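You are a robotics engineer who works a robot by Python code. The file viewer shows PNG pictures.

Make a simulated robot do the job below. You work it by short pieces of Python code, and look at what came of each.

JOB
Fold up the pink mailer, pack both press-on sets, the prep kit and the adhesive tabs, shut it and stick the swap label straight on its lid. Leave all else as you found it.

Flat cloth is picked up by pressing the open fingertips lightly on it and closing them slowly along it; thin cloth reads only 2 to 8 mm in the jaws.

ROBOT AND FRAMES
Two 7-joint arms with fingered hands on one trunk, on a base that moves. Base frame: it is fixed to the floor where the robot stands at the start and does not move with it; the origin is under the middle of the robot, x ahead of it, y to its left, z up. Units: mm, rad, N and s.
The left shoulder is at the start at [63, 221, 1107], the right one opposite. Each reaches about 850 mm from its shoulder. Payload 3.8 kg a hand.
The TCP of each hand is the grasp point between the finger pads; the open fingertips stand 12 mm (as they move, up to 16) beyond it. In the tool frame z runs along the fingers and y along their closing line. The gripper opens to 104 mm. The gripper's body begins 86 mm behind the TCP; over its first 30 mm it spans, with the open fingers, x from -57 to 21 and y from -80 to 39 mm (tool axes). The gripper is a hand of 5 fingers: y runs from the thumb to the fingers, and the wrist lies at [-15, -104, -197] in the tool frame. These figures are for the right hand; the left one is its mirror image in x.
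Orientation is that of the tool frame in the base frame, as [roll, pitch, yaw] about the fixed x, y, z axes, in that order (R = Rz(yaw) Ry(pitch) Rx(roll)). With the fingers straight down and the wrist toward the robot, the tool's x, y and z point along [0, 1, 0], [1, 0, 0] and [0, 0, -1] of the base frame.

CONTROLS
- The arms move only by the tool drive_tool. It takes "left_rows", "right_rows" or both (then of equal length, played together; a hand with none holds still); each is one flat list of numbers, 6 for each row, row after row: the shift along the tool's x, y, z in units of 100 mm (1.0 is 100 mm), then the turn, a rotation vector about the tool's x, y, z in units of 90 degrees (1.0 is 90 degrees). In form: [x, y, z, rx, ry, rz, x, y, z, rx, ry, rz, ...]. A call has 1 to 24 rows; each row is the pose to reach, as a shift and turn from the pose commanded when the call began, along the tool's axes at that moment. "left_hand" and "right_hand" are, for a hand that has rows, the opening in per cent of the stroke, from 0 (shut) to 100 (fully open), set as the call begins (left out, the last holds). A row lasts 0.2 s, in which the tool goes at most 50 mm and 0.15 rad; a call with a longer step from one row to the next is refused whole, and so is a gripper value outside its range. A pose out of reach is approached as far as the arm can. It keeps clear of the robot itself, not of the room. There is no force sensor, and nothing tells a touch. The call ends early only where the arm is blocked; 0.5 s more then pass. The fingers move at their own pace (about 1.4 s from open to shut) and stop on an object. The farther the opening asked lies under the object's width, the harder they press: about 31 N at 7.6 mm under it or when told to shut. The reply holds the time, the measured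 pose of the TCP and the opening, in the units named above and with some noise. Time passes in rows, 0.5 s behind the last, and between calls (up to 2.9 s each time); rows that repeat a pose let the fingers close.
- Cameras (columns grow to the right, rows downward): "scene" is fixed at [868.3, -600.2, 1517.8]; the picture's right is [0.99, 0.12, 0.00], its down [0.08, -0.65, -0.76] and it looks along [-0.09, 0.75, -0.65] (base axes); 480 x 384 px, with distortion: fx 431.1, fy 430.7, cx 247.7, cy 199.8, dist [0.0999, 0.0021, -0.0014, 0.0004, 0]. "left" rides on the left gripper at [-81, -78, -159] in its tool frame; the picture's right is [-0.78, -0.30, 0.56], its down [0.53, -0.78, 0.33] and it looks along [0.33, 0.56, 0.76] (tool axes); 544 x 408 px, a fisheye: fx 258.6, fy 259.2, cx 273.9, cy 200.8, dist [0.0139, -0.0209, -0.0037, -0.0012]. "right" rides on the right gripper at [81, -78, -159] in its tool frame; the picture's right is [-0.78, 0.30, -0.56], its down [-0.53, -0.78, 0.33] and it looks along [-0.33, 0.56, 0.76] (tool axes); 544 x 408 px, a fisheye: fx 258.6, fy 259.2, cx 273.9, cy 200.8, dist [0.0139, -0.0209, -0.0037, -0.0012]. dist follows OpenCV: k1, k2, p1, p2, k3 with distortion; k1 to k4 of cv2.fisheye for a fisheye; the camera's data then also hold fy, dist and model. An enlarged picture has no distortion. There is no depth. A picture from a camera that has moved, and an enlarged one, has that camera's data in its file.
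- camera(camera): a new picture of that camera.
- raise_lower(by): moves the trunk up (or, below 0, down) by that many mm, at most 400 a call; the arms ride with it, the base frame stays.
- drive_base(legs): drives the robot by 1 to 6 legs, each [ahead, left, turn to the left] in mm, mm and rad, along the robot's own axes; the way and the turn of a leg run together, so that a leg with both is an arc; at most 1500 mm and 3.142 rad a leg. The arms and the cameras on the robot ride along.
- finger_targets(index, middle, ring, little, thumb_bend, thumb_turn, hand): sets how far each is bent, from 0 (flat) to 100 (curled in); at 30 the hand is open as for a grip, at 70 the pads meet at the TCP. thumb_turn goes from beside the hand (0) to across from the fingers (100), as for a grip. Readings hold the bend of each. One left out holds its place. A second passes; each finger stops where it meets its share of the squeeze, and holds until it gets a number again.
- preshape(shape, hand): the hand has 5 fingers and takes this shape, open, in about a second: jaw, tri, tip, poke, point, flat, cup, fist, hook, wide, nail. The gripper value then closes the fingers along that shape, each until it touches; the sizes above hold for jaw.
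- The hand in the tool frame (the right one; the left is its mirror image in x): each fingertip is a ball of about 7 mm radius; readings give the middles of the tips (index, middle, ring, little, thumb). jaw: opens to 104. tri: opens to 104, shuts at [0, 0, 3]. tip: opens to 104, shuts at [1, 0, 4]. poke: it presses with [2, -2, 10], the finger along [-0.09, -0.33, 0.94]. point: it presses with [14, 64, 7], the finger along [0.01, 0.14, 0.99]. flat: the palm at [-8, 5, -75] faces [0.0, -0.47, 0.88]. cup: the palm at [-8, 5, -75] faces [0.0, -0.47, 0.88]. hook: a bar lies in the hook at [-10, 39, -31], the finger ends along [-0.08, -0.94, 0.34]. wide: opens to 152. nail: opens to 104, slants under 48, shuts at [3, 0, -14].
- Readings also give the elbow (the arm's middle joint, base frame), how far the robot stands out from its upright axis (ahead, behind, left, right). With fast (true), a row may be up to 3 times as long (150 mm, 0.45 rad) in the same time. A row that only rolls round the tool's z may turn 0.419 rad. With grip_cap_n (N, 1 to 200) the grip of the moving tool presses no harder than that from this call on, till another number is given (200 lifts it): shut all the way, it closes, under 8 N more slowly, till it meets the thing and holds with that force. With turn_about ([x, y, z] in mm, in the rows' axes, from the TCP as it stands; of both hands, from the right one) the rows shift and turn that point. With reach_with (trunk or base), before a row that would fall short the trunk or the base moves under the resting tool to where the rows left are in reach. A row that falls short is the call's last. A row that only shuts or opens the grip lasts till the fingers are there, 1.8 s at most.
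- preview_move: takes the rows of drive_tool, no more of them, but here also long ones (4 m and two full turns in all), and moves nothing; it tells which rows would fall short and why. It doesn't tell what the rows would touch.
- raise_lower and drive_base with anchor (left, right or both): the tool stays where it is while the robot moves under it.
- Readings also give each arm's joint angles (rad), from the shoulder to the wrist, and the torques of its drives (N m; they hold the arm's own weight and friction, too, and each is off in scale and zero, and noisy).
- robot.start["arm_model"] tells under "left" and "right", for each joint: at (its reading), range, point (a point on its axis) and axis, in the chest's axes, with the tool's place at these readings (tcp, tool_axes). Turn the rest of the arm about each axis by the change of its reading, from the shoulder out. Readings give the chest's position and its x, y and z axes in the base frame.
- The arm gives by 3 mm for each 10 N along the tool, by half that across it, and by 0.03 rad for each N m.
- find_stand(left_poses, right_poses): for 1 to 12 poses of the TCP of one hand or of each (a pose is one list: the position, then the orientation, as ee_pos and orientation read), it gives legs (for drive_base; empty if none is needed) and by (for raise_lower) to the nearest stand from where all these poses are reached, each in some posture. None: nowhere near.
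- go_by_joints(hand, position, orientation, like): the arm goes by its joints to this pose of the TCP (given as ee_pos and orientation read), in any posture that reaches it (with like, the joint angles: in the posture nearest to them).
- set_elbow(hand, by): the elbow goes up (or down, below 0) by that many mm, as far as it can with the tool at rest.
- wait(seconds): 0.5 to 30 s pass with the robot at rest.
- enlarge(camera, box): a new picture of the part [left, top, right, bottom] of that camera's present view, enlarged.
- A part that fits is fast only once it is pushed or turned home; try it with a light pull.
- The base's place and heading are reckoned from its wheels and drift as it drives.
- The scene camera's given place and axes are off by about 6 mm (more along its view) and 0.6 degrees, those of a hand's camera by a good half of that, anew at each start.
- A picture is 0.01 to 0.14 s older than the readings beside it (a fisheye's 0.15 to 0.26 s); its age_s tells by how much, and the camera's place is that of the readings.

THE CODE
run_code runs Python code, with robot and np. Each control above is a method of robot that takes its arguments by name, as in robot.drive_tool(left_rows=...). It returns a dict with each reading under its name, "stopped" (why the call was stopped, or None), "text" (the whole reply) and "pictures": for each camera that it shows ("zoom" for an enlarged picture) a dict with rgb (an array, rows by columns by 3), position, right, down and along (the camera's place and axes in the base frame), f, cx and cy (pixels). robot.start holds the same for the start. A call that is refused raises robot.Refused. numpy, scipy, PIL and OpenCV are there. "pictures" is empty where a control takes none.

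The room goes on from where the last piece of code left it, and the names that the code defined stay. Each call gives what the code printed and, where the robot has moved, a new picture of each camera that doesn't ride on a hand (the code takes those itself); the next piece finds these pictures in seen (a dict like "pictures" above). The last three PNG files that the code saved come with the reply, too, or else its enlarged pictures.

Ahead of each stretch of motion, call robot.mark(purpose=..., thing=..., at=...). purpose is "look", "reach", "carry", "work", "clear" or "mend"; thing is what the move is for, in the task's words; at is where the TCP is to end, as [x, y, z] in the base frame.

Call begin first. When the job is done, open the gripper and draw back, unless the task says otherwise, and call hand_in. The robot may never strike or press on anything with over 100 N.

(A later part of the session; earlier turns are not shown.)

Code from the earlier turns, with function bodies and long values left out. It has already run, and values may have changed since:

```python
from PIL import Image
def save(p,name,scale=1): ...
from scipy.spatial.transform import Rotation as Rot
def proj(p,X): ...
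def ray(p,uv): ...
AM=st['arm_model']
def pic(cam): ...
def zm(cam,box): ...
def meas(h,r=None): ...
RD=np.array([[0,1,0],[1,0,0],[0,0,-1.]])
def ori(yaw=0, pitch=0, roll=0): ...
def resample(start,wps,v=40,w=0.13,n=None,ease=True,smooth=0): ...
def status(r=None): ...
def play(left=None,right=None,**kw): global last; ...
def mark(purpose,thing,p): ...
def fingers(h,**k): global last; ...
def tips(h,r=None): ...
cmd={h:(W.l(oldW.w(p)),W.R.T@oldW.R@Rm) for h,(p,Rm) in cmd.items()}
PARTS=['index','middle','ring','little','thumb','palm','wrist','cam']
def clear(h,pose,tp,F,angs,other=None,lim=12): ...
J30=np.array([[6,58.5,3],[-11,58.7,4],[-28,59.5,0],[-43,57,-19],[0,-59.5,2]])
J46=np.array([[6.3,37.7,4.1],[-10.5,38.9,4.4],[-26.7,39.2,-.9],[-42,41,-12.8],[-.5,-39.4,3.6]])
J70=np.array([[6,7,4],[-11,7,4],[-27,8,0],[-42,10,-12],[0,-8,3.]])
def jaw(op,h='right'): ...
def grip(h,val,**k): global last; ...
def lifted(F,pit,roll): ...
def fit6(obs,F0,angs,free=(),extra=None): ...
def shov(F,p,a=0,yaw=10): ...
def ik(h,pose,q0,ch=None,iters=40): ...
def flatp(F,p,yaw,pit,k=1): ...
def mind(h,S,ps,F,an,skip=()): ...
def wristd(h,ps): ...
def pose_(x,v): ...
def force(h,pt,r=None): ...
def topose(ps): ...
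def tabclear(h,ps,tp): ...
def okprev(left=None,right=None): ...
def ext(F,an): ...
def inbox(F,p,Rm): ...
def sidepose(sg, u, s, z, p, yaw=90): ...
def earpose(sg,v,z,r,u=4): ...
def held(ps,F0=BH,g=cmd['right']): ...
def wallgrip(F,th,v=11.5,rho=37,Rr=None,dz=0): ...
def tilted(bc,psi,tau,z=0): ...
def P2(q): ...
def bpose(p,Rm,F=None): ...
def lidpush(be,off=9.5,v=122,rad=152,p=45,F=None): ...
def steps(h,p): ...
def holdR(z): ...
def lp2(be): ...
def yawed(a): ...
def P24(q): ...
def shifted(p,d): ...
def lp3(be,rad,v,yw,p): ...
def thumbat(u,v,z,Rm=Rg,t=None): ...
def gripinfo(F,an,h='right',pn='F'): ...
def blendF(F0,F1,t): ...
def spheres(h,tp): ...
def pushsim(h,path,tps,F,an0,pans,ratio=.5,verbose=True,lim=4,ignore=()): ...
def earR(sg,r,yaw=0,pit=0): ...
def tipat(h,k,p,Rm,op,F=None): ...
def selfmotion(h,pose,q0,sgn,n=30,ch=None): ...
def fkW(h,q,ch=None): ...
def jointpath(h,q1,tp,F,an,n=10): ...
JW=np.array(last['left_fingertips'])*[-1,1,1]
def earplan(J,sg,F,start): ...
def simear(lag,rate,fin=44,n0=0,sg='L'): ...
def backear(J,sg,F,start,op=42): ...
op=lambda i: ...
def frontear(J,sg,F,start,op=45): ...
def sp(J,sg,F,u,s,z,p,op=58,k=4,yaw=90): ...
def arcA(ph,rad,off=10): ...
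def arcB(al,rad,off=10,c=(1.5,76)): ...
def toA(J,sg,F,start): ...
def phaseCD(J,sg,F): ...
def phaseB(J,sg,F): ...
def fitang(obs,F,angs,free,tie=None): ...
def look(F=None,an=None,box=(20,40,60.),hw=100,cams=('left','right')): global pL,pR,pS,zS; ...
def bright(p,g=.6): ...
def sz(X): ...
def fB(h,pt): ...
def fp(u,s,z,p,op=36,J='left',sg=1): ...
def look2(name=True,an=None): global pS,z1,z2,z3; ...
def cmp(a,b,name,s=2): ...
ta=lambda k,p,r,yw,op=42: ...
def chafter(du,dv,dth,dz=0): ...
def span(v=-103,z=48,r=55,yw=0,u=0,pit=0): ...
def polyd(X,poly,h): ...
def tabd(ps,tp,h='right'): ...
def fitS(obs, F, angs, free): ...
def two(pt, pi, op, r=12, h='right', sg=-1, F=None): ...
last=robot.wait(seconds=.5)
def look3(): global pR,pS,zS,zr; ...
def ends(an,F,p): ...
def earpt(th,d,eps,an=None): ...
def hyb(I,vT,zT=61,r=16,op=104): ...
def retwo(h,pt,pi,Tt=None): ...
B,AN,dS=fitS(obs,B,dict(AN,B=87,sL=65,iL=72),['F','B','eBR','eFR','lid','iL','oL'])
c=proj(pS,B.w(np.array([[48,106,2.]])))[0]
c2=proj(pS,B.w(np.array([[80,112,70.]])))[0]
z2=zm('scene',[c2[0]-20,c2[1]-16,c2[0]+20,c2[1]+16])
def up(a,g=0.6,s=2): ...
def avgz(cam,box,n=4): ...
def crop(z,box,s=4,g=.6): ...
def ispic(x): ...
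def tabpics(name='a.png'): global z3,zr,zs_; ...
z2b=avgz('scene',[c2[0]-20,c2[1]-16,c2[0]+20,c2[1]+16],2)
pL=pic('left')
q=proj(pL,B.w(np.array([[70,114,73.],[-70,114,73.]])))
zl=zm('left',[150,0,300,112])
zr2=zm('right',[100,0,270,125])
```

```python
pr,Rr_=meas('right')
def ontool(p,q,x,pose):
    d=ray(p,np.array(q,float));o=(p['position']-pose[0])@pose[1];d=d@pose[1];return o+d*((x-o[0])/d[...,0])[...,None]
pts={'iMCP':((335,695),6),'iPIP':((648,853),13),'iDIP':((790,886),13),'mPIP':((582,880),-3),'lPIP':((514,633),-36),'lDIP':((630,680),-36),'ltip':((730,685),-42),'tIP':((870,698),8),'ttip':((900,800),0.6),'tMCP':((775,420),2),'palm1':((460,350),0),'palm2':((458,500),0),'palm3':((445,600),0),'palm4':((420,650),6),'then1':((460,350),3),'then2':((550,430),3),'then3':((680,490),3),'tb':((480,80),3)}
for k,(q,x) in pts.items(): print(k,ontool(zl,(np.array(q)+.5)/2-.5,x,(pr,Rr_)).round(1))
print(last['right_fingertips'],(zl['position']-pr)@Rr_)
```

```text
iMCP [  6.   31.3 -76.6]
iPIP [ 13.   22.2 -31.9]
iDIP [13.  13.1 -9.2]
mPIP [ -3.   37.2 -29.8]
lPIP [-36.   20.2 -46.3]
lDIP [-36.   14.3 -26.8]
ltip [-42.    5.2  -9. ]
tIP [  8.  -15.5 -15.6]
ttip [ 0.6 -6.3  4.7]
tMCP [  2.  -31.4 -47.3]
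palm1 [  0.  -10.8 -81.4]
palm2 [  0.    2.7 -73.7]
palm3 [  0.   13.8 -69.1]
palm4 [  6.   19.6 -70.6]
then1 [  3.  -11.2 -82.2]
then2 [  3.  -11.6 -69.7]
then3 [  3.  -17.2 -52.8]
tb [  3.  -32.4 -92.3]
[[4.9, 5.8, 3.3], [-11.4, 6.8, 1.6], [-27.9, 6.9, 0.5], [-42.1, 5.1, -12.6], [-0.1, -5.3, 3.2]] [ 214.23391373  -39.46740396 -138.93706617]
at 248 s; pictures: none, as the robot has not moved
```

```python
AN.update(F=89,B=85,oL=90,sL=74,iL=106)
z3=zm('right',[85,85,165,150]);Image.fromarray(crop(z3,[0,0,544,544],2)).save('a.png')
OPR=30
for pit,yw,rl in ((25,0,0),(35,0,0),(30,15,0),(30,0,15),(30,20,10),(20,0,20),(35,-15,10)):
    ps=tipat('right',0,[-54,113,83],ori(yw,pit,rl),OPR)
    q,e,ea,pts=ik('right',ps,last['right_joint angles'])
    print(pit,yw,rl,q.round(2),round(e,1),round(ea,1),'wr',pts[5].round(),'|',clear('right',ps,jaw(OPR,'right'),B,AN,('left',meas('left'),last['left_fingertips']),14))
print(np.round(AM['right']['range'],2).tolist())
print(B.l(cmd['right'][0]),np.degrees(Rot.from_matrix(B.R.T@cmd['right'][1]@RD.T).as_euler('xyz')))
print(fkW('left',last['left_joint angles'])[1].round())
```

```text
25 0 0 [-0.56  0.35 -0.38  2.39 -0.14 -0.63  0.21] 0.0 0.0 wr [-233. -122.  212.] | sL/index:-2 iL/index:-1 oL/index:3 OTHER palm/middle:5 eFL/index:6 iL/middle:8 sL/middle:9 F/thumb:10 eFL/thumb:13
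35 0 0 [-0.67  0.28 -0.33  2.32 -0.13 -0.3   0.13] 0.0 0.0 wr [-248. -134.  175.] | sL/index:-2 iL/index:-1 oL/index:3 F/thumb:6 eFL/index:6 iL/middle:9 sL/middle:9 OTHER palm/middle:10 eFL/thumb:10 oL/thumb:11
30 15 0 [-0.5   0.57 -0.3   2.32  0.45 -0.43 -0.17] 0.0 0.0 wr [-198. -163.  194.] | sL/index:-2 iL/index:-1 OTHER index/ring:0 oL/index:3 F/thumb:5 eFL/index:6 iL/middle:8 sL/middle:9
30 0 15 [-0.61  0.35 -0.27  2.33  0.26 -0.42  0.1 ] 0.0 0.0 wr [-224. -150.  185.] | sL/index:-2 iL/index:-1 oL/index:3 eFL/index:6 OTHER index/middle:7 iL/middle:7 F/thumb:8 sL/middle:8 eFL/thumb:9 oL/thumb:10 F/little:13 F/ring:14 eFL/middle:14
30 20 10 [-0.43  0.65 -0.26  2.25  0.95 -0.45 -0.39] 0.0 0.0 wr [-166. -182.  189.] | OTHER index/ring:-4 sL/index:-2 iL/index:-1 oL/index:3 F/thumb:5 eFL/index:6 iL/middle:6 sL/middle:7 eFL/middle:14
20 0 20 [-0.51  0.37 -0.23  2.36  0.42 -0.71  0.13] 0.0 0.0 wr [-194. -153.  213.] | sL/index:-2 iL/index:-1 OTHER index/middle:2 oL/index:3 eFL/index:6 iL/middle:6 sL/middle:7 F/thumb:11 eFL/middle:13 eFL/thumb:13 oL/thumb:13 F/little:14
35 -15 10 [-0.78 -0.02 -0.35  2.29 -0.53 -0.24  0.46] 0.0 0.0 wr [-276. -102.  170.] | sL/index:-2 iL/index:-1 oL/index:3 F/thumb:6 eFL/index:6 oL/thumb:6 F/ring:7 eFL/thumb:7 iL/middle:7 sL/middle:8 F/little:9 F/middle:12 OTHER index/middle:14
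[[-1.15, 2.97], [-0.4, 2.57], [-2.57, 2.57], [0.03, 2.51], [-2.86, 2.86], [-2.01, 2.01], [-3.0, 3.0]]
[-76. -34.  38.] [2.48619077e-17 9.00000000e+00 2.66427176e-15]
[[-458.  129.  442.]
 [-477.  196.  442.]
 [-399.  227.  466.]
 [-204.  287.  500.]
 [-152.  241.  416.]
 [-102.  125.  232.]
 [ -84.  102.  185.]]
at 248 s; pictures: a.png
```

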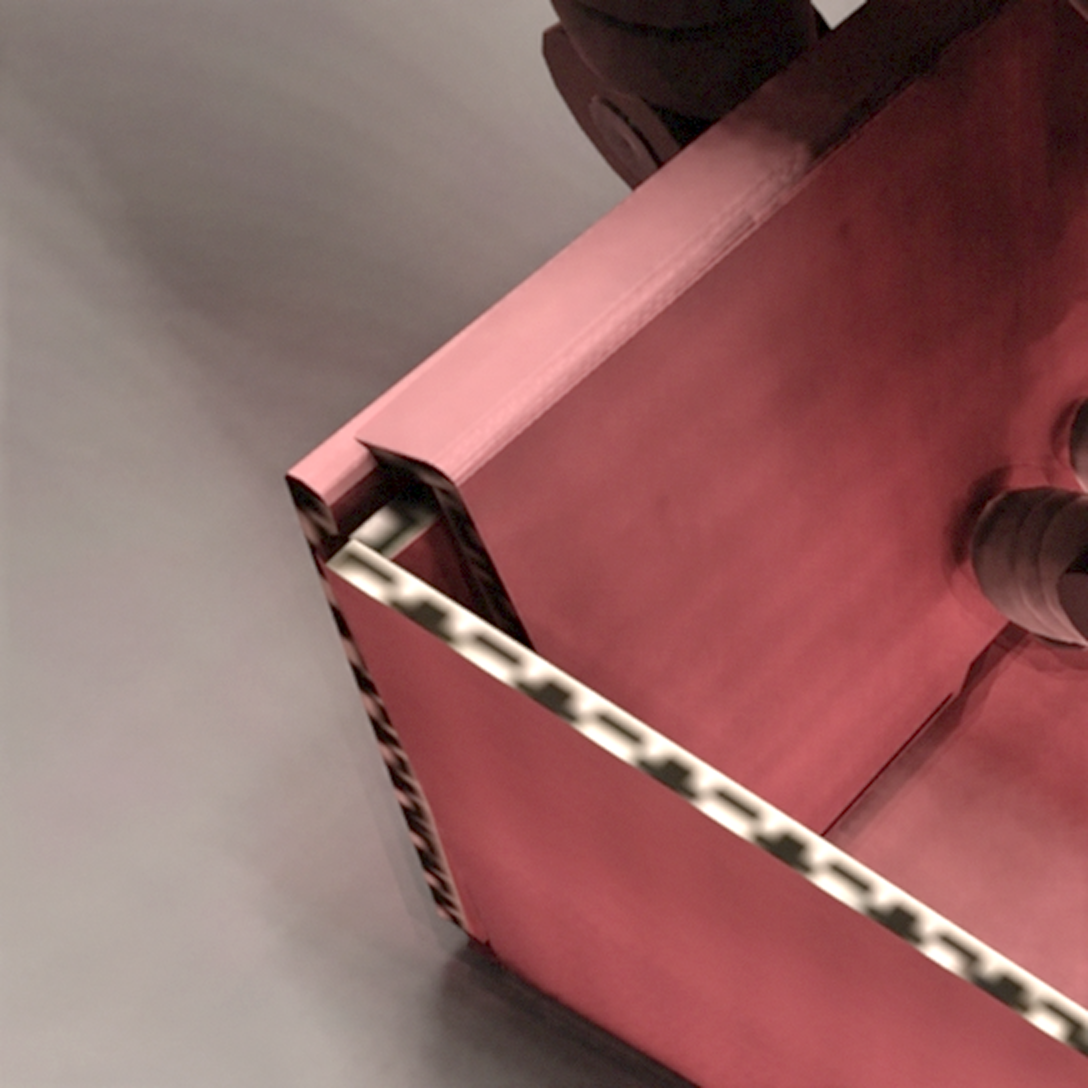

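```python
OPR=28
tgt=lambda u,v,z: tipat('right',0,[u,v,z],ori(0,35,0),OPR)
wp=[bpose([-76,-34,46],ori(0,-9)),bpose([-76,-34,47],ori(0,-9))]
mv=resample(wp[-1],[bpose([-76,-20,72],ori(0,-3)),bpose([-74,15,96],ori(0,8)),tgt(-58,85,100),tgt(-57,112,94)],v=36,w=.13,smooth=1)
pth=wp+mv;print(len(pth),steps('right',pth))
for ps in pth[1:]: print(B.l(ps[0]).round(),clear('right',ps,jaw(OPR,'right'),B,AN,('left',meas('left'),last['left_fingertips']),9))
if okprev(right=pth):
    mark('work','pink mailer: hold the left flap with its tabs over the slots',cmd['left'][0])
    fingers('left',index=69,middle=68,thumb_bend=69)
    print(fB('left',meas('left')[0]),sz(tips('left')))
def tabpics2(name):
    zs_=avgz('scene',[c[0]-14,c[1]-10,c[0]+14,c[1]+8],2);zb_=avgz('scene',[c2[0]-20,c2[1]-16,c2[0]+20,c2[1]+16],2)
    Image.fromarray(np.hstack([crop(zs_,[80,100,400,288],3),crop(zb_,[150,120,338,308],3)])).save(name)
tabpics2('b.png')
```

```text
10 (np.float64(24.7), np.float64(0.122))
[-76. -34.  47.] 
[-76. -22.  64.] 
[-75.  -4.  81.] 
[-75.  16.  92.] 
[-75.  34.  95.] OTHER index/index:32
[-76.  50.  93.] OTHER index/index:22
[-77.  68.  92.] OTHER index/index:15
[-77.  87.  89.] F/thumb:8 OTHER index/middle:14
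[-76. 106.  85.] F/thumb:7 OTHER palm/middle:12
[68.0, 67.0, 61.0, 64.0, 69.0, 100.0] [[-8.3, 11.8, 3.3], [10.6, 11.5, 4.6], [27.0, 20.1, -1.5], [43.0, 18.1, -11.3], [1.0, -9.6, 2.5]] None
[-1.  -4.  -4.1] [[-21.2  12.8  23. ]
 [ -2.2  12.5  21.9]
 [ 14.   21.6  27.5]
 [ 30.   20.4  37.6]
 [-11.7  -8.5  25.4]]
at 248 s; pictures: scene, b.png
```

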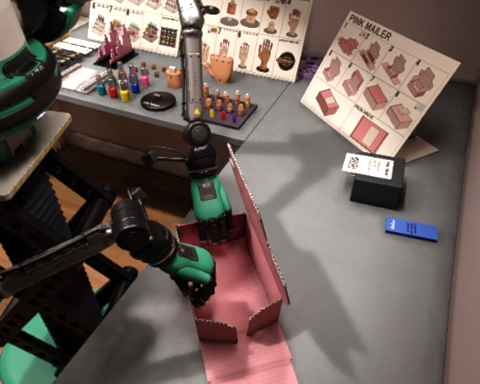

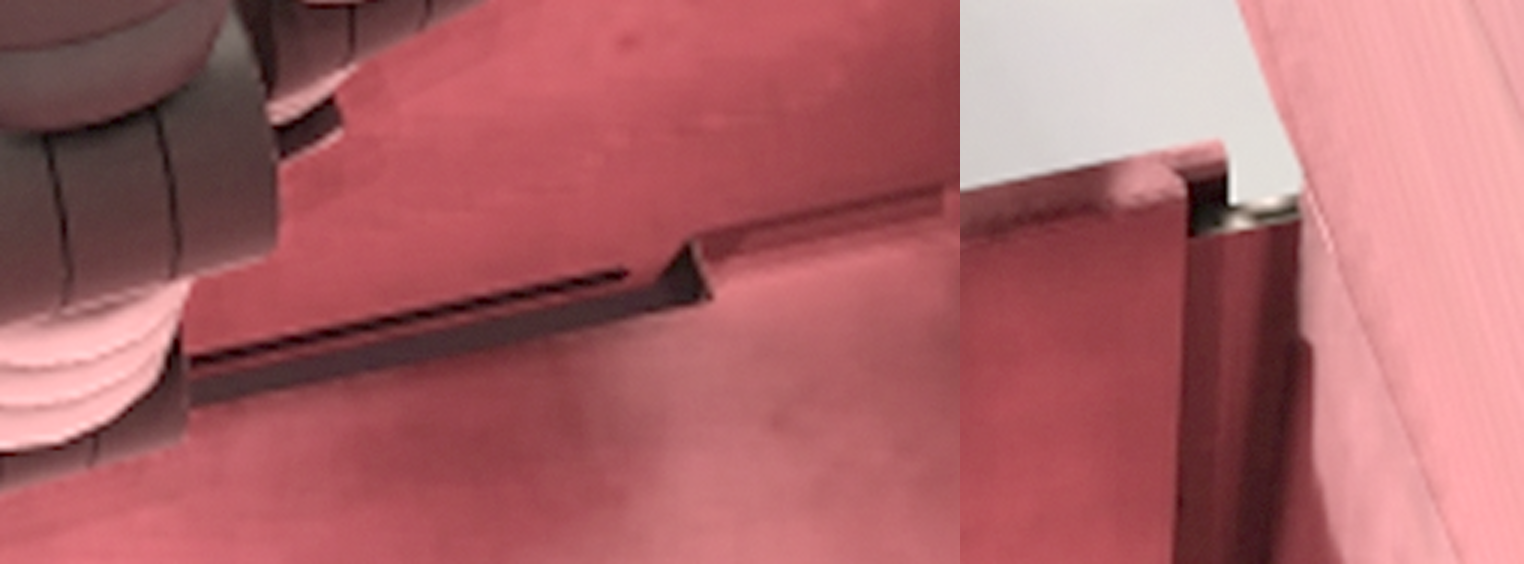

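```python
OPR=42
mv=resample(wp[-1],[bpose([-76,-20,72],ori(0,-3)),bpose([-76,15,94],ori(0,8)),tgt(-58,85,102),tgt(-57,112,94)],v=36,w=.13,smooth=1)
pth=wp+mv;print(len(pth),steps('right',pth))
for ps in pth[3:]: print(B.l(ps[0]).round(),clear('right',ps,jaw(OPR,'right'),B,dict(AN,F=84),('left',meas('left'),last['left_fingertips']),10))
if okprev(right=pth):
    mark('reach','pink mailer: top strip of the left wall',pth[-1][0])
    play(right=pth,right_hand=OPR/1.04);status();print(B.l(tips('right')).round(1),sz(tips('left')))
    look(box=(-30,90,70.),hw=50)
```

```text
10 (np.float64(24.3), np.float64(0.122))
[-76.  -4.  80.] 
[-77.  16.  91.] OTHER index/index:44
[-78.  34.  93.] OTHER index/index:31
[-80.  50.  91.] OTHER index/index:21
[-82.  68.  90.] OTHER index/index:14
[-82.  87.  86.] OTHER index/middle:15
[-82. 106.  81.] sL/index:9 iL/index:10 OTHER palm/middle:13
left pos [-56.9  44.6  26.7] err [-2.3 -1.3  1.8] roterr [-0.3 -1.  -0.4] open 7.5 q [ 1.91  0.11 -2.56  1.79  0.45 -0.14  1.5 ]
right pos [-106.6   -6.4   83.3] err [-1.  -0.5  1.9] roterr [ 0.1  0.  -0.1] open 40.3 q [-0.71  0.27 -0.31  2.36 -0.09 -0.3   0.06]
t 251.0 stopped None
[[ -58.6  111.7   97. ]
 [ -58.3   94.2   95.9]
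 [ -60.2   78.8   98.8]
 [ -64.8   63.9  110.9]
 [-104.8  106.4   64.9]] [[-21.   13.4  23. ]
 [ -2.1  13.9  21.4]
 [ 14.2  23.   27. ]
 [ 30.1  21.8  37.1]
 [-11.6  -7.1  24.9]]
at 251 s; pictures: scene, s.png, l.png, r.png
```

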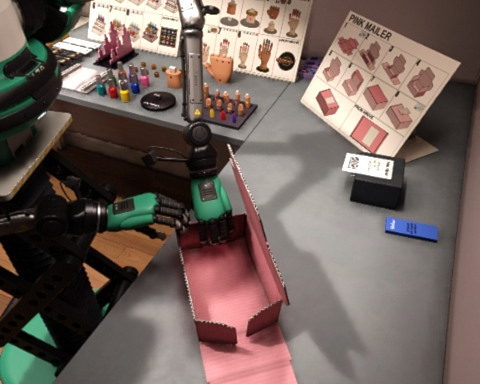

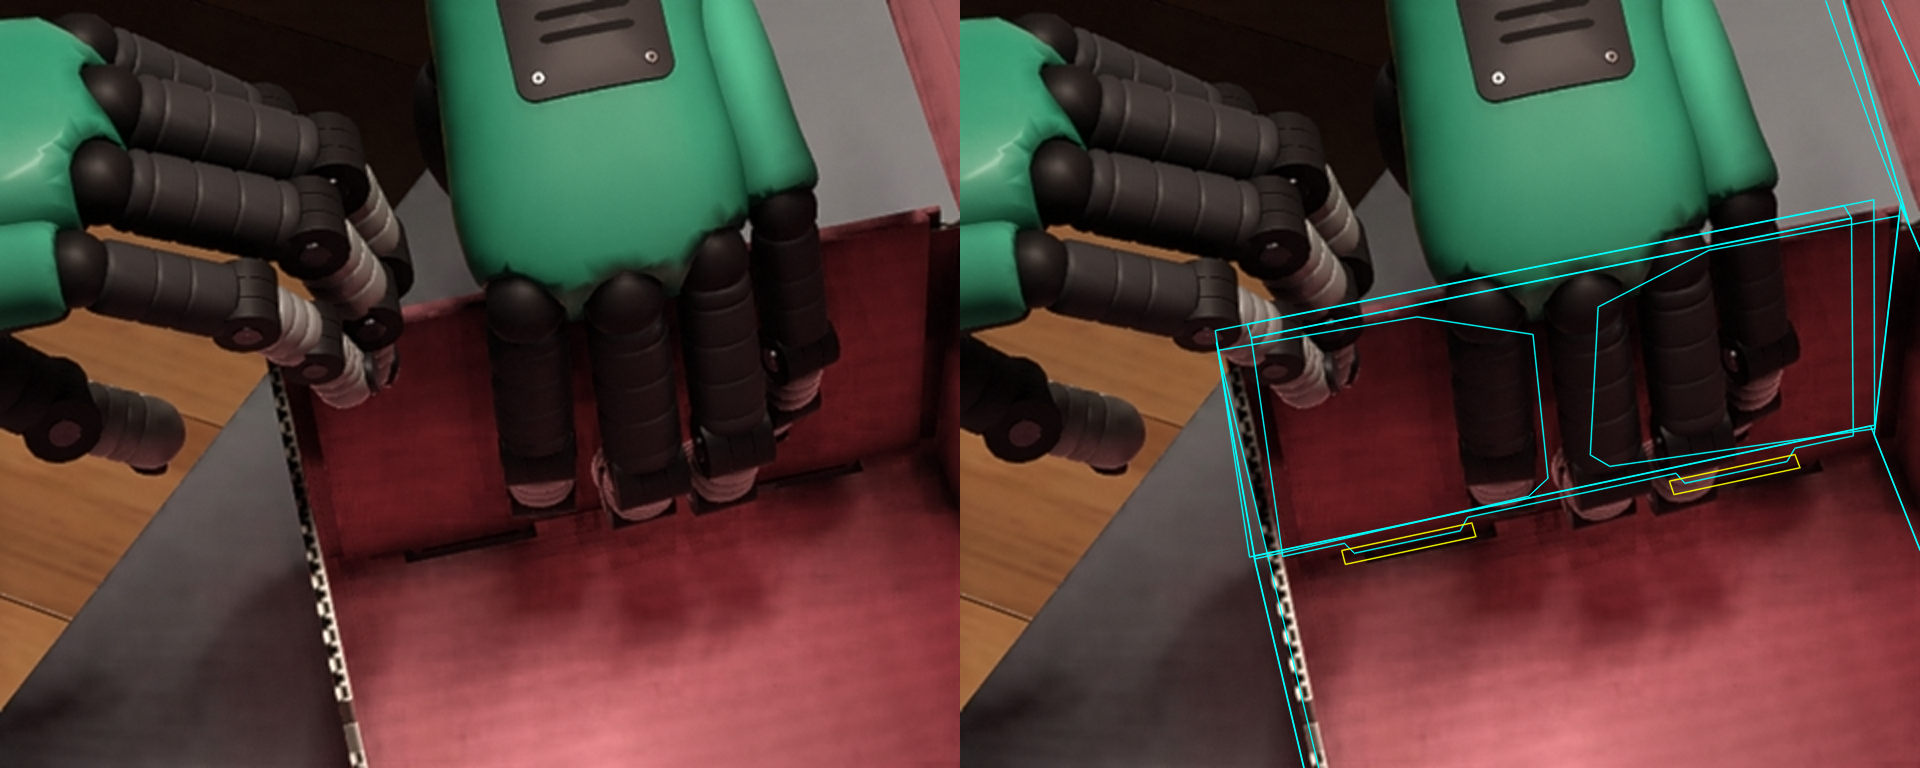

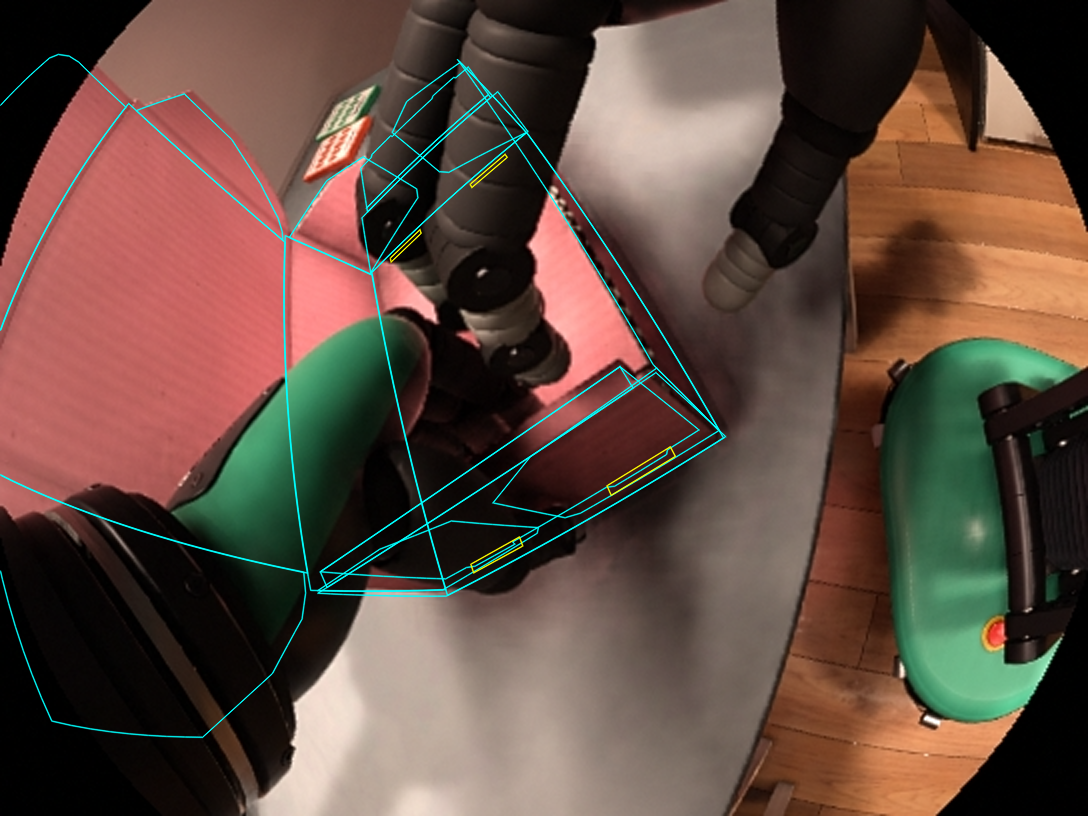

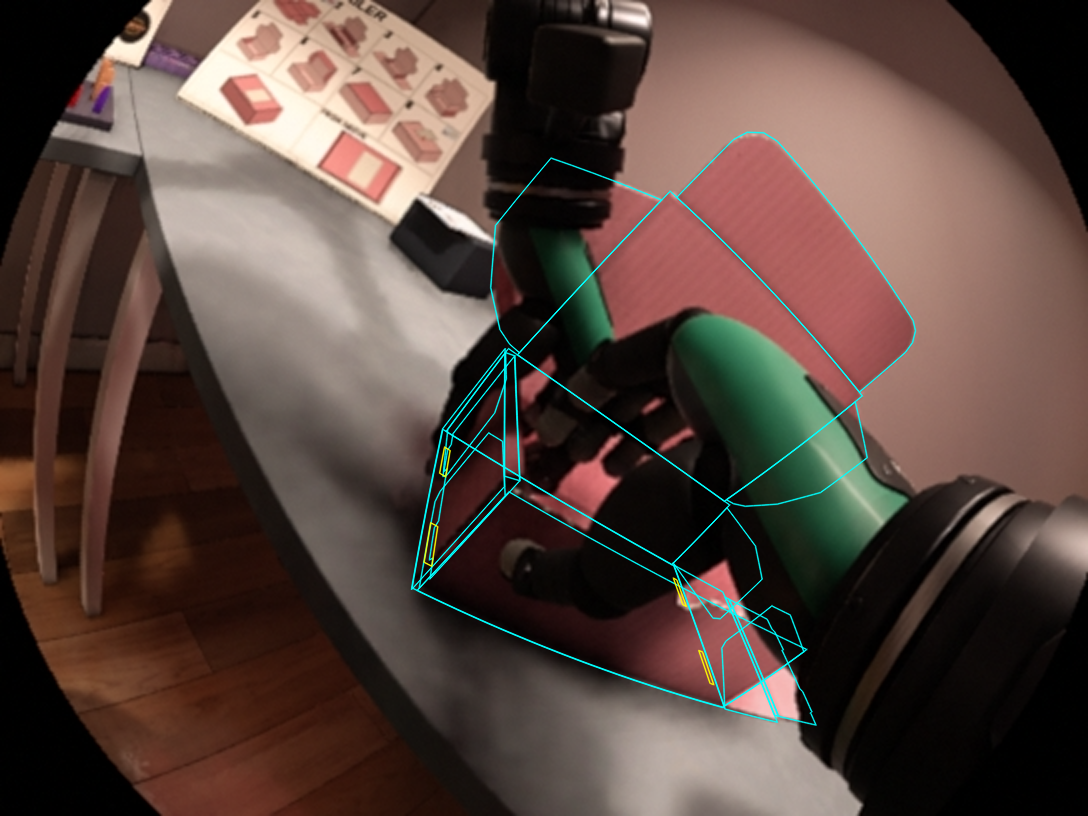

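```python
zr=avgz('right',[225,185,305,265],2);zl=avgz('left',[240,145,340,235],2)
Image.fromarray(crop(zr,[0,0,544,544],2)).save('a.png');Image.fromarray(crop(zl,[0,0,544,544],2)).save('b.png')
print(B.l(zr['position']),B.l(zl['position']),proj(zr,tips('right')[:1])*2,proj(zl,tips('right')[:1])*2)
```

```text
[-239.88998623  188.36985646  170.20366692] [-93.49239894 179.6182365  188.5131708 ] [[684.92604475 407.85545969]] [[345.83938928 430.27653301]]
at 251 s; pictures: a.png, b.png
```

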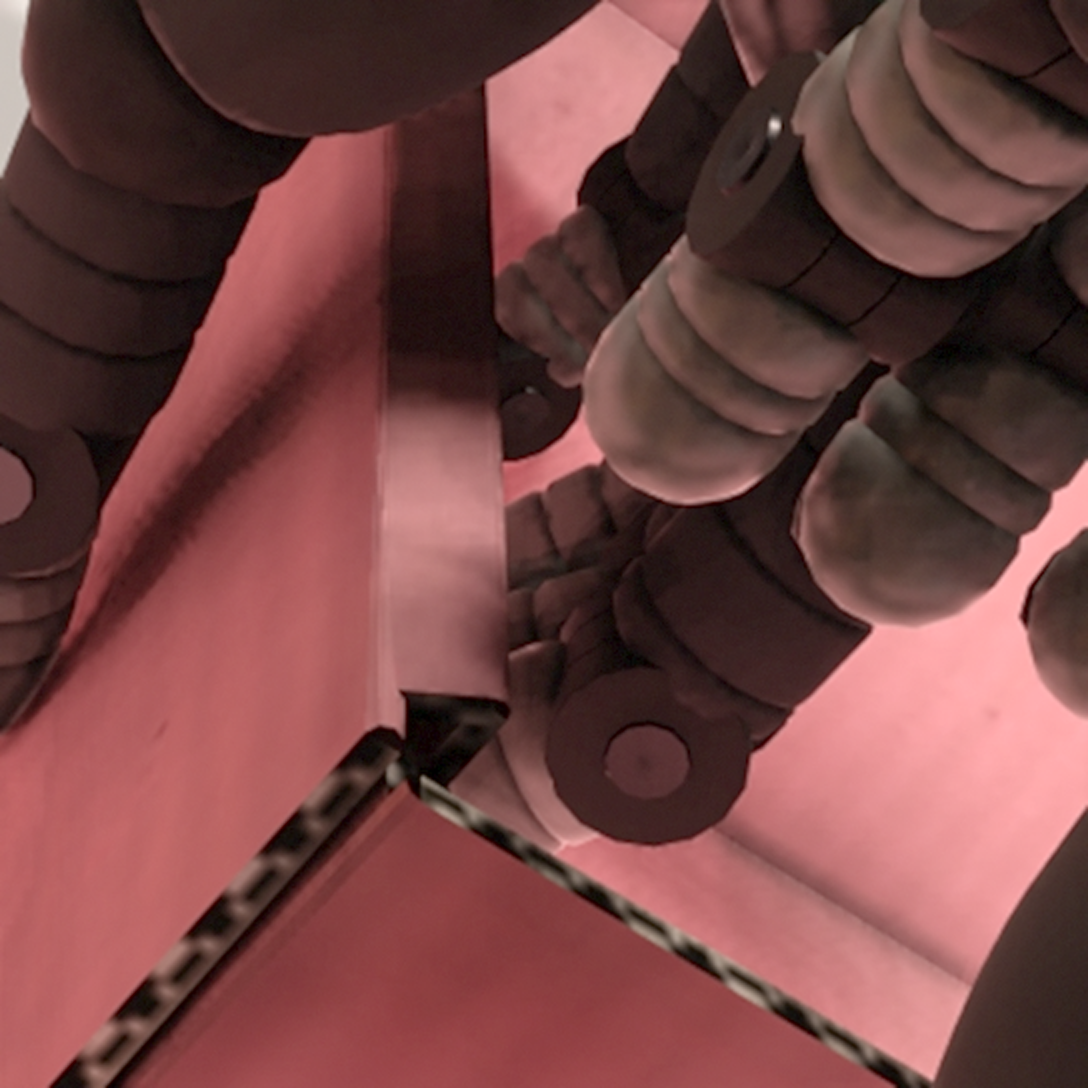

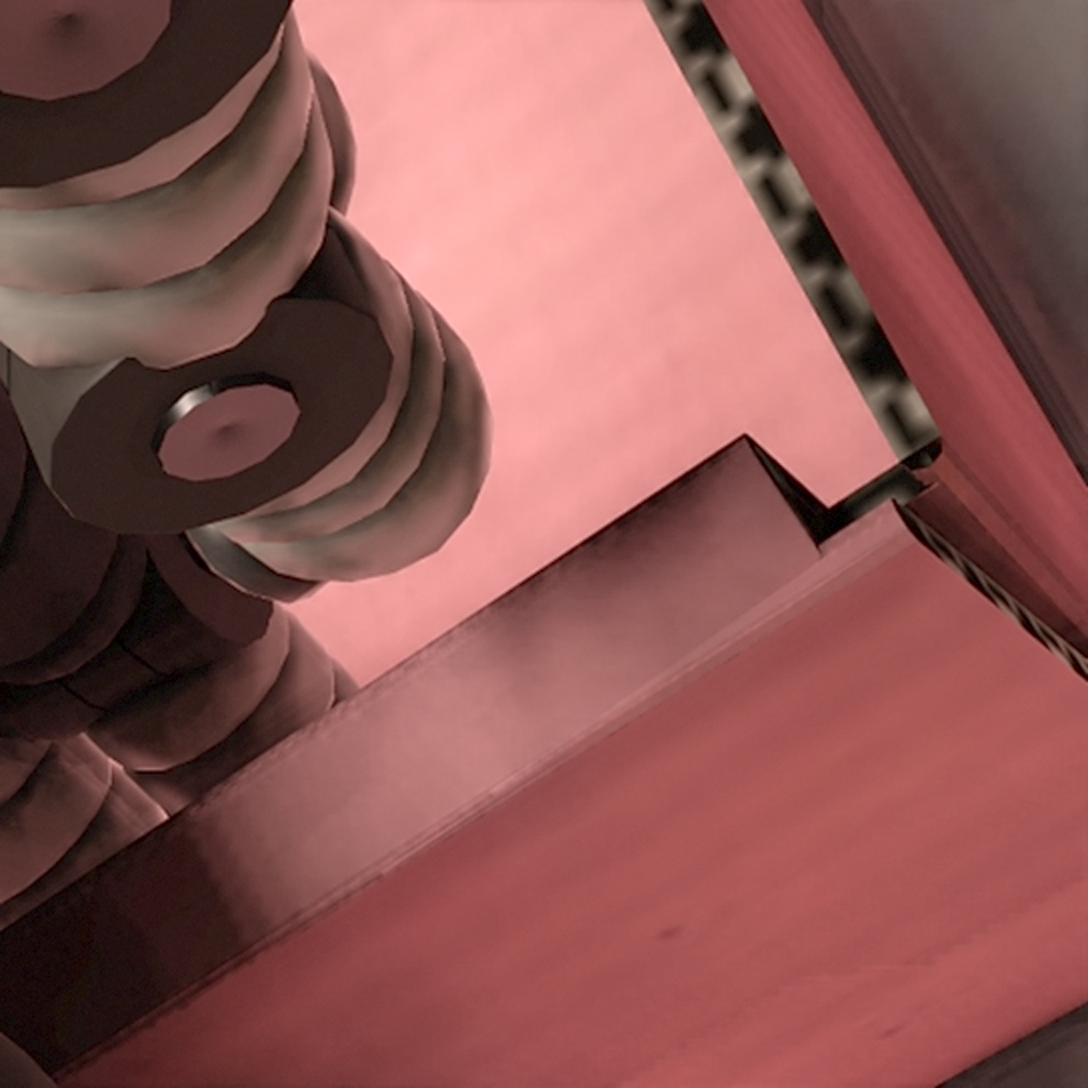

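```python
def onB(p,q,ax,val,s=2,F=None):
    F=F or B;d=ray(p,(np.array(q,float)+.5)/s-.5)@F.R;o=F.l(p['position']);return o+d*((val-o[ax])/d[...,ax])[...,None]
def triB(obs,s=2,F=None):
    F=F or B;A_=np.zeros((3,3));b_=np.zeros(3)
    for p,q in obs:
        d=ray(p,(np.array(q,float)+.5)/s-.5);d=d/np.linalg.norm(d);M=np.eye(3)-np.outer(d,d);A_+=M;b_+=M@p['position']
    X=np.linalg.solve(A_,b_);r=[np.linalg.norm(np.cross(X-p['position'],(lambda d:d/np.linalg.norm(d))(ray(p,(np.array(q,float)+.5)/s-.5)))) for p,q in obs]
    return F.l(X).round(1),np.round(r,1)
print('inner top',triB([(zr,(500,701)),(zl,(747,435))]))
print('outer top of strip',triB([(zr,(402,692)),(zl,(821,555))]))
print('wall corner',triB([(zr,(385,728)),(zl,(893,499))]))
print('F corner',triB([(zr,(420,790)),(zl,(938,438))]))
print('tip',triB([(zr,(690,400)),(zl,(345,432))]),B.l(tips('right')[0]))
print(onB(zr,[(500,701),(402,692)],0,-68.4).round(1),onB(zl,[(747,435),(821,555)],0,-68.4).round(1))
```

```text
inner top (array([-70.3, 112.9,  79.5]), array([0.1, 0.1]))
outer top of strip (array([-70. , 118.3,  76.3]), array([0.3, 0.3]))
wall corner (array([-74.2, 118.7,  76.3]), array([0.4, 0.4]))
F corner (array([-77.3, 116.3,  75.5]), array([0.1, 0.1]))
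tip (array([-58.8, 112. ,  97.6]), array([0.1, 0.1])) [-58.61932065 111.72699654  97.02026628]
Traceback (most recent call last):
  File "code216", line 14, in <module>
    print(onB(zr,[(500,701),(402,692)],0,-68.4).round(1),onB(zl,[(747,435),(821,555)],0,-68.4).round(1))
          ~~~^^^^^^^^^^^^^^^^^^^^^^^^^^^^^^^^^^
  File "code216", line 2, in onB
    F=F or B;d=ray(p,(np.array(q,float)+.5)/s-.5)@F.R;o=F.l(p['position']);return o+d*((val-o[ax])/d[...,ax])[...,None]
               ~~~^^^^^^^^^^^^^^^^^^^^^^^^^^^^^^^
  File "code4", line 28, in ray
    else: d=np.array([u,v,1])
            ~~~~~~~~^^^^^^^^^
ValueError: setting an array element with a sequence. The requested array has an inhomogeneous shape after 1 dimensions. The detected shape was (3,) + inhomogeneous part.
at 251 s; pictures: none, as the robot has not moved
```

```python
def onB(p,q,ax,val,s=2,F=None):
    F=F or B;d=ray(p,(np.array(q,float)+.5)/s-.5)@F.R;o=F.l(p['position']);return (o+d*((val-o[ax])/d[ax])).round(1)
pth=[tgt(-56,113.5,z_) for z_ in (87,82,79,77)]
print(clear('right',pth[-1],last['right_fingertips'],B,AN,('left',meas('left'),last['left_fingertips']),10))
if okprev(right=pth):
    mark('work','pink mailer: press the left wall strip down to seat the tabs',pth[-1][0])
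    play(right=pth);status();print(B.l(tips('right')).round(1),sz(tips('left')),fB('right',tips('right')[0]))
    tabpics2('b.png');zr=avgz('right',[225,175,305,255],2);Image.fromarray(crop(zr,[0,0,544,544],2)).save('a.png')
```

```text
sL/index:-7 iL/index:-5 oL/index:-1 eFL/index:1 iL/middle:7 sL/middle:8 OTHER palm/middle:15
left pos [-57.1  44.5  26.8] err [-2.5 -1.3  1.9] roterr [-0.3 -1.  -0.4] open 7.5 q [ 1.9   0.11 -2.56  1.79  0.45 -0.14  1.5 ]
right pos [-106.4   -3.8   67.2] err [-0.6  0.3  2.8] roterr [ 0.4 -0.3 -0. ] open 41.2 q [-0.71  0.26 -0.31  2.31 -0.09 -0.25  0.06]
t 252.0 stopped None
[[ -55.5  114.3   81.5]
 [ -56.6   96.2   79.9]
 [ -58.5   80.8   82.9]
 [ -63.2   65.8   94.9]
 [-102.9  108.4   48.6]] [[-21.2  13.3  23.1]
 [ -2.3  13.8  21.5]
 [ 14.   22.9  27.1]
 [ 29.9  21.7  37.2]
 [-11.8  -7.2  25. ]] [-1.8  0.5 -4.7]
at 252 s; pictures: scene, b.png, a.png
```

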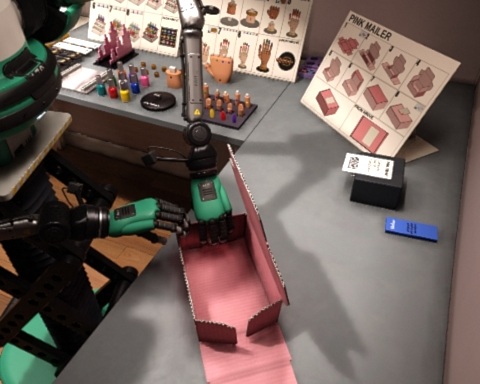

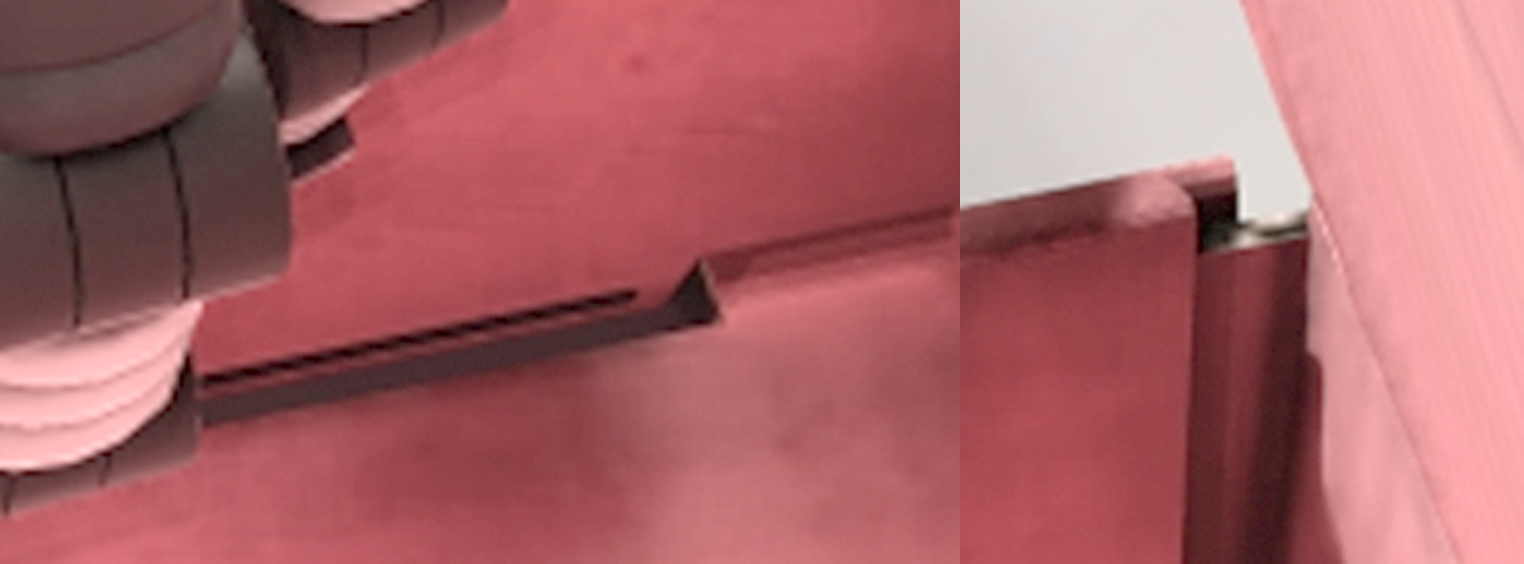

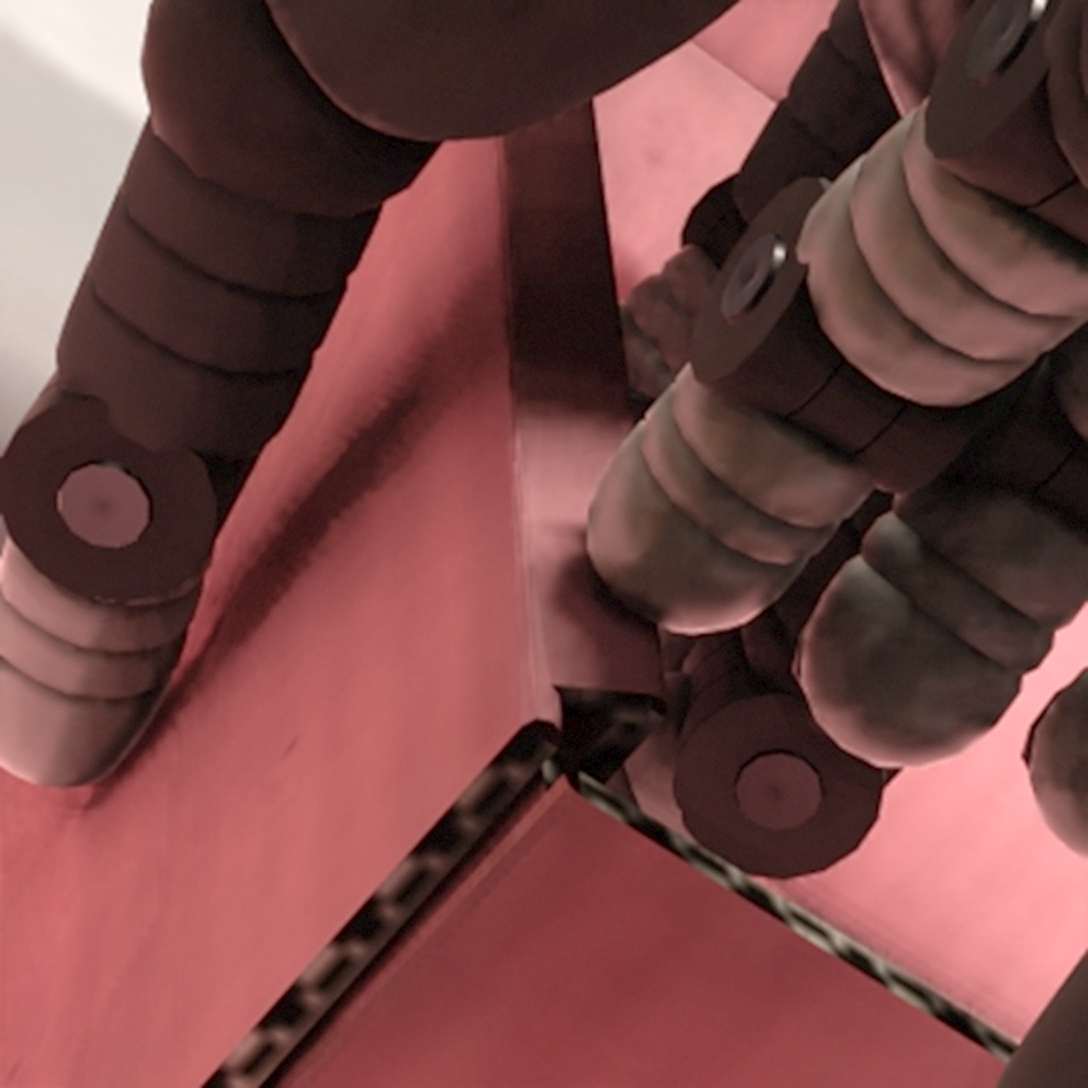

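```python
pth=[tgt(-56,113,z_) for z_ in (74,71)]
play(right=pth);status();print(B.l(tips('right')).round(1),sz(tips('left')),fB('right',tips('right')[0]))
tabpics2('b.png');zr=avgz('right',[225,175,305,255],2);Image.fromarray(crop(zr,[0,0,544,544],2)).save('a.png')
```

```text
left pos [-57.3  44.5  26.8] err [-2.7 -1.4  1.9] roterr [-0.3 -1.  -0.4] open 7.7 q [ 1.9   0.11 -2.56  1.79  0.45 -0.14  1.5 ]
right pos [-107.5   -4.3   65.8] err [-2.   0.1  7.4] roterr [ 1.  -0.7 -0. ] open 43.4 q [-0.71  0.26 -0.31  2.3  -0.09 -0.22  0.07]
t 252.9 stopped None
[[ -56.4  114.8   80.8]
 [ -58.    96.4   78.8]
 [ -59.9   80.9   81.7]
 [ -64.7   66.    93.5]
 [-103.9  108.6   46.9]] [[-20.6  14.2  23.3]
 [ -2.5  13.7  21.5]
 [ 13.8  22.8  27.1]
 [ 29.7  21.6  37.2]
 [-12.   -7.2  25. ]] [ -1.8   0.4 -10. ]
at 253 s; pictures: scene, b.png, a.png
```

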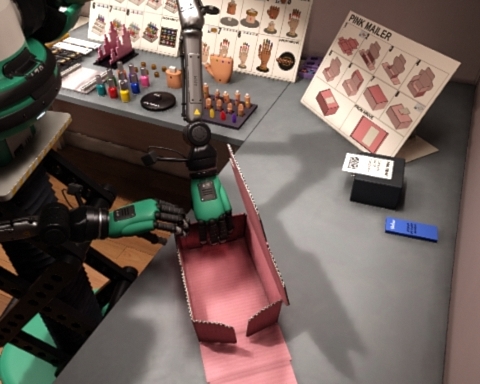

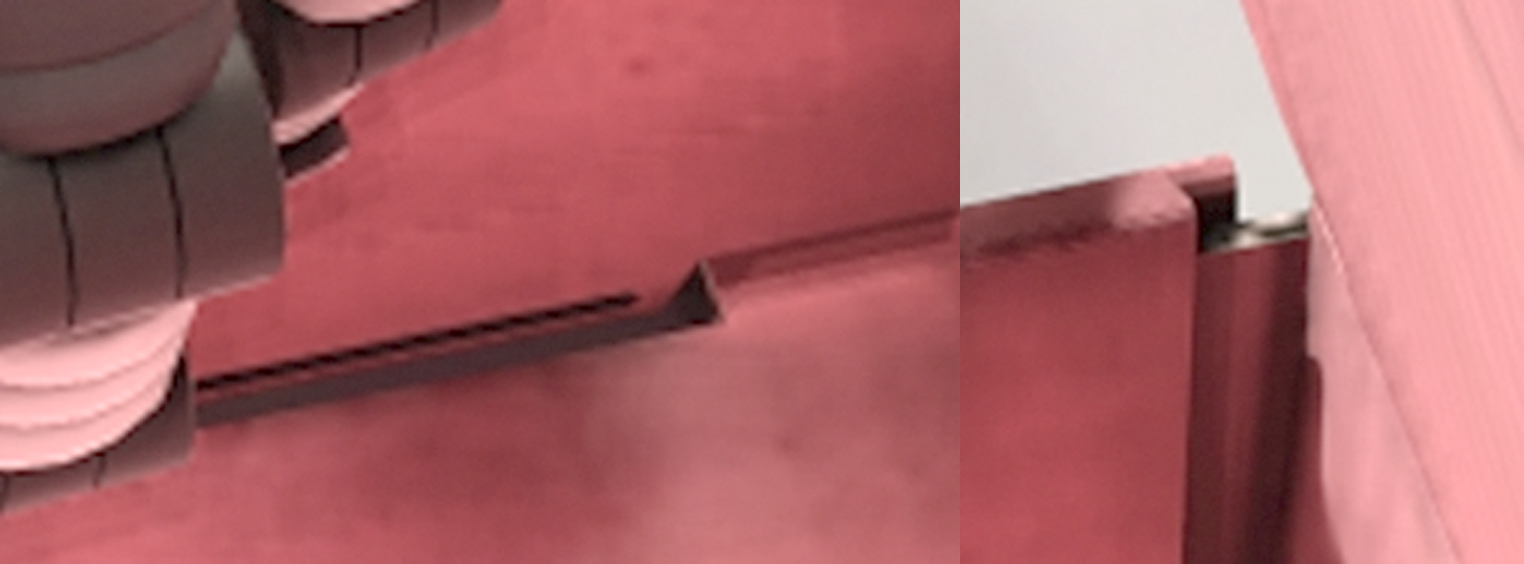

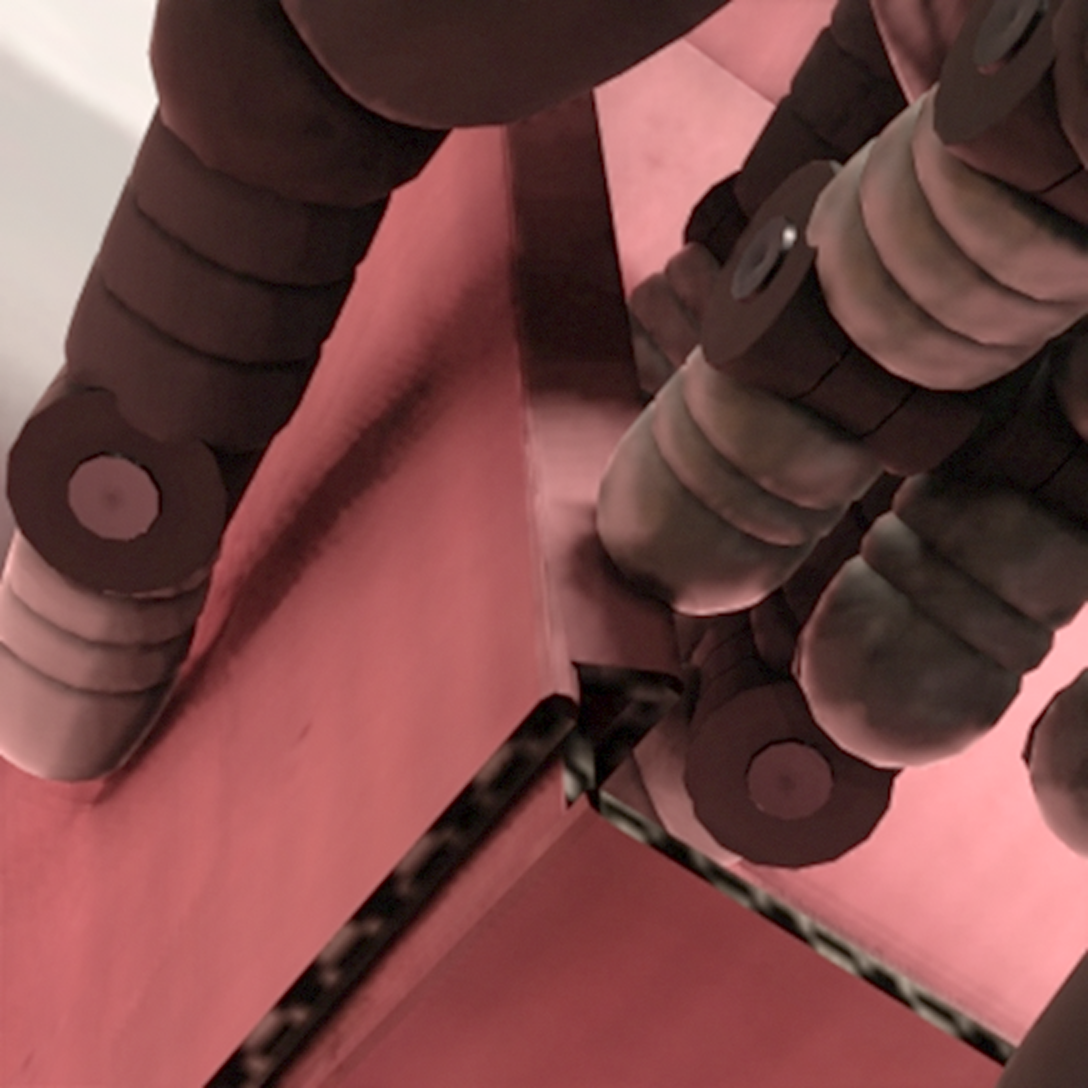

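```python
pth=[tgt(-55,112.5,66),tgt(-54,112.5,62)]
play(right=pth);status();print(B.l(tips('right')).round(1),sz(tips('left')),fB('right',tips('right')[0]))
tabpics2('b.png');zr=avgz('right',[225,175,305,255],2);Image.fromarray(crop(zr,[0,0,544,544],2)).save('a.png')
```

```text
left pos [-57.9  46.1  27.1] err [-3.3  0.3  2.2] roterr [-0.3 -1.  -0.2] open 8.2 q [ 1.9   0.11 -2.56  1.78  0.45 -0.14  1.5 ]
right pos [-105.1   -3.    65.2] err [-1.5  0.7 15.8] roterr [ 1.9 -1.6  0. ] open 43.4 q [-0.7   0.26 -0.31  2.27 -0.08 -0.19  0.07]
t 253.8 stopped None
[[ -51.5  113.4   81.4]
 [ -55.5   95.9   78.7]
 [ -57.5   80.5   81.5]
 [ -62.5   65.5   93.2]
 [-100.7  108.3   45.9]] [[-20.   12.6  23.6]
 [ -1.9  12.1  21.8]
 [ 14.4  21.1  27.4]
 [ 30.3  19.9  37.5]
 [-11.5  -8.9  25.3]] [  5.5   0.6 -20.5]
at 254 s; pictures: scene, b.png, a.png
```

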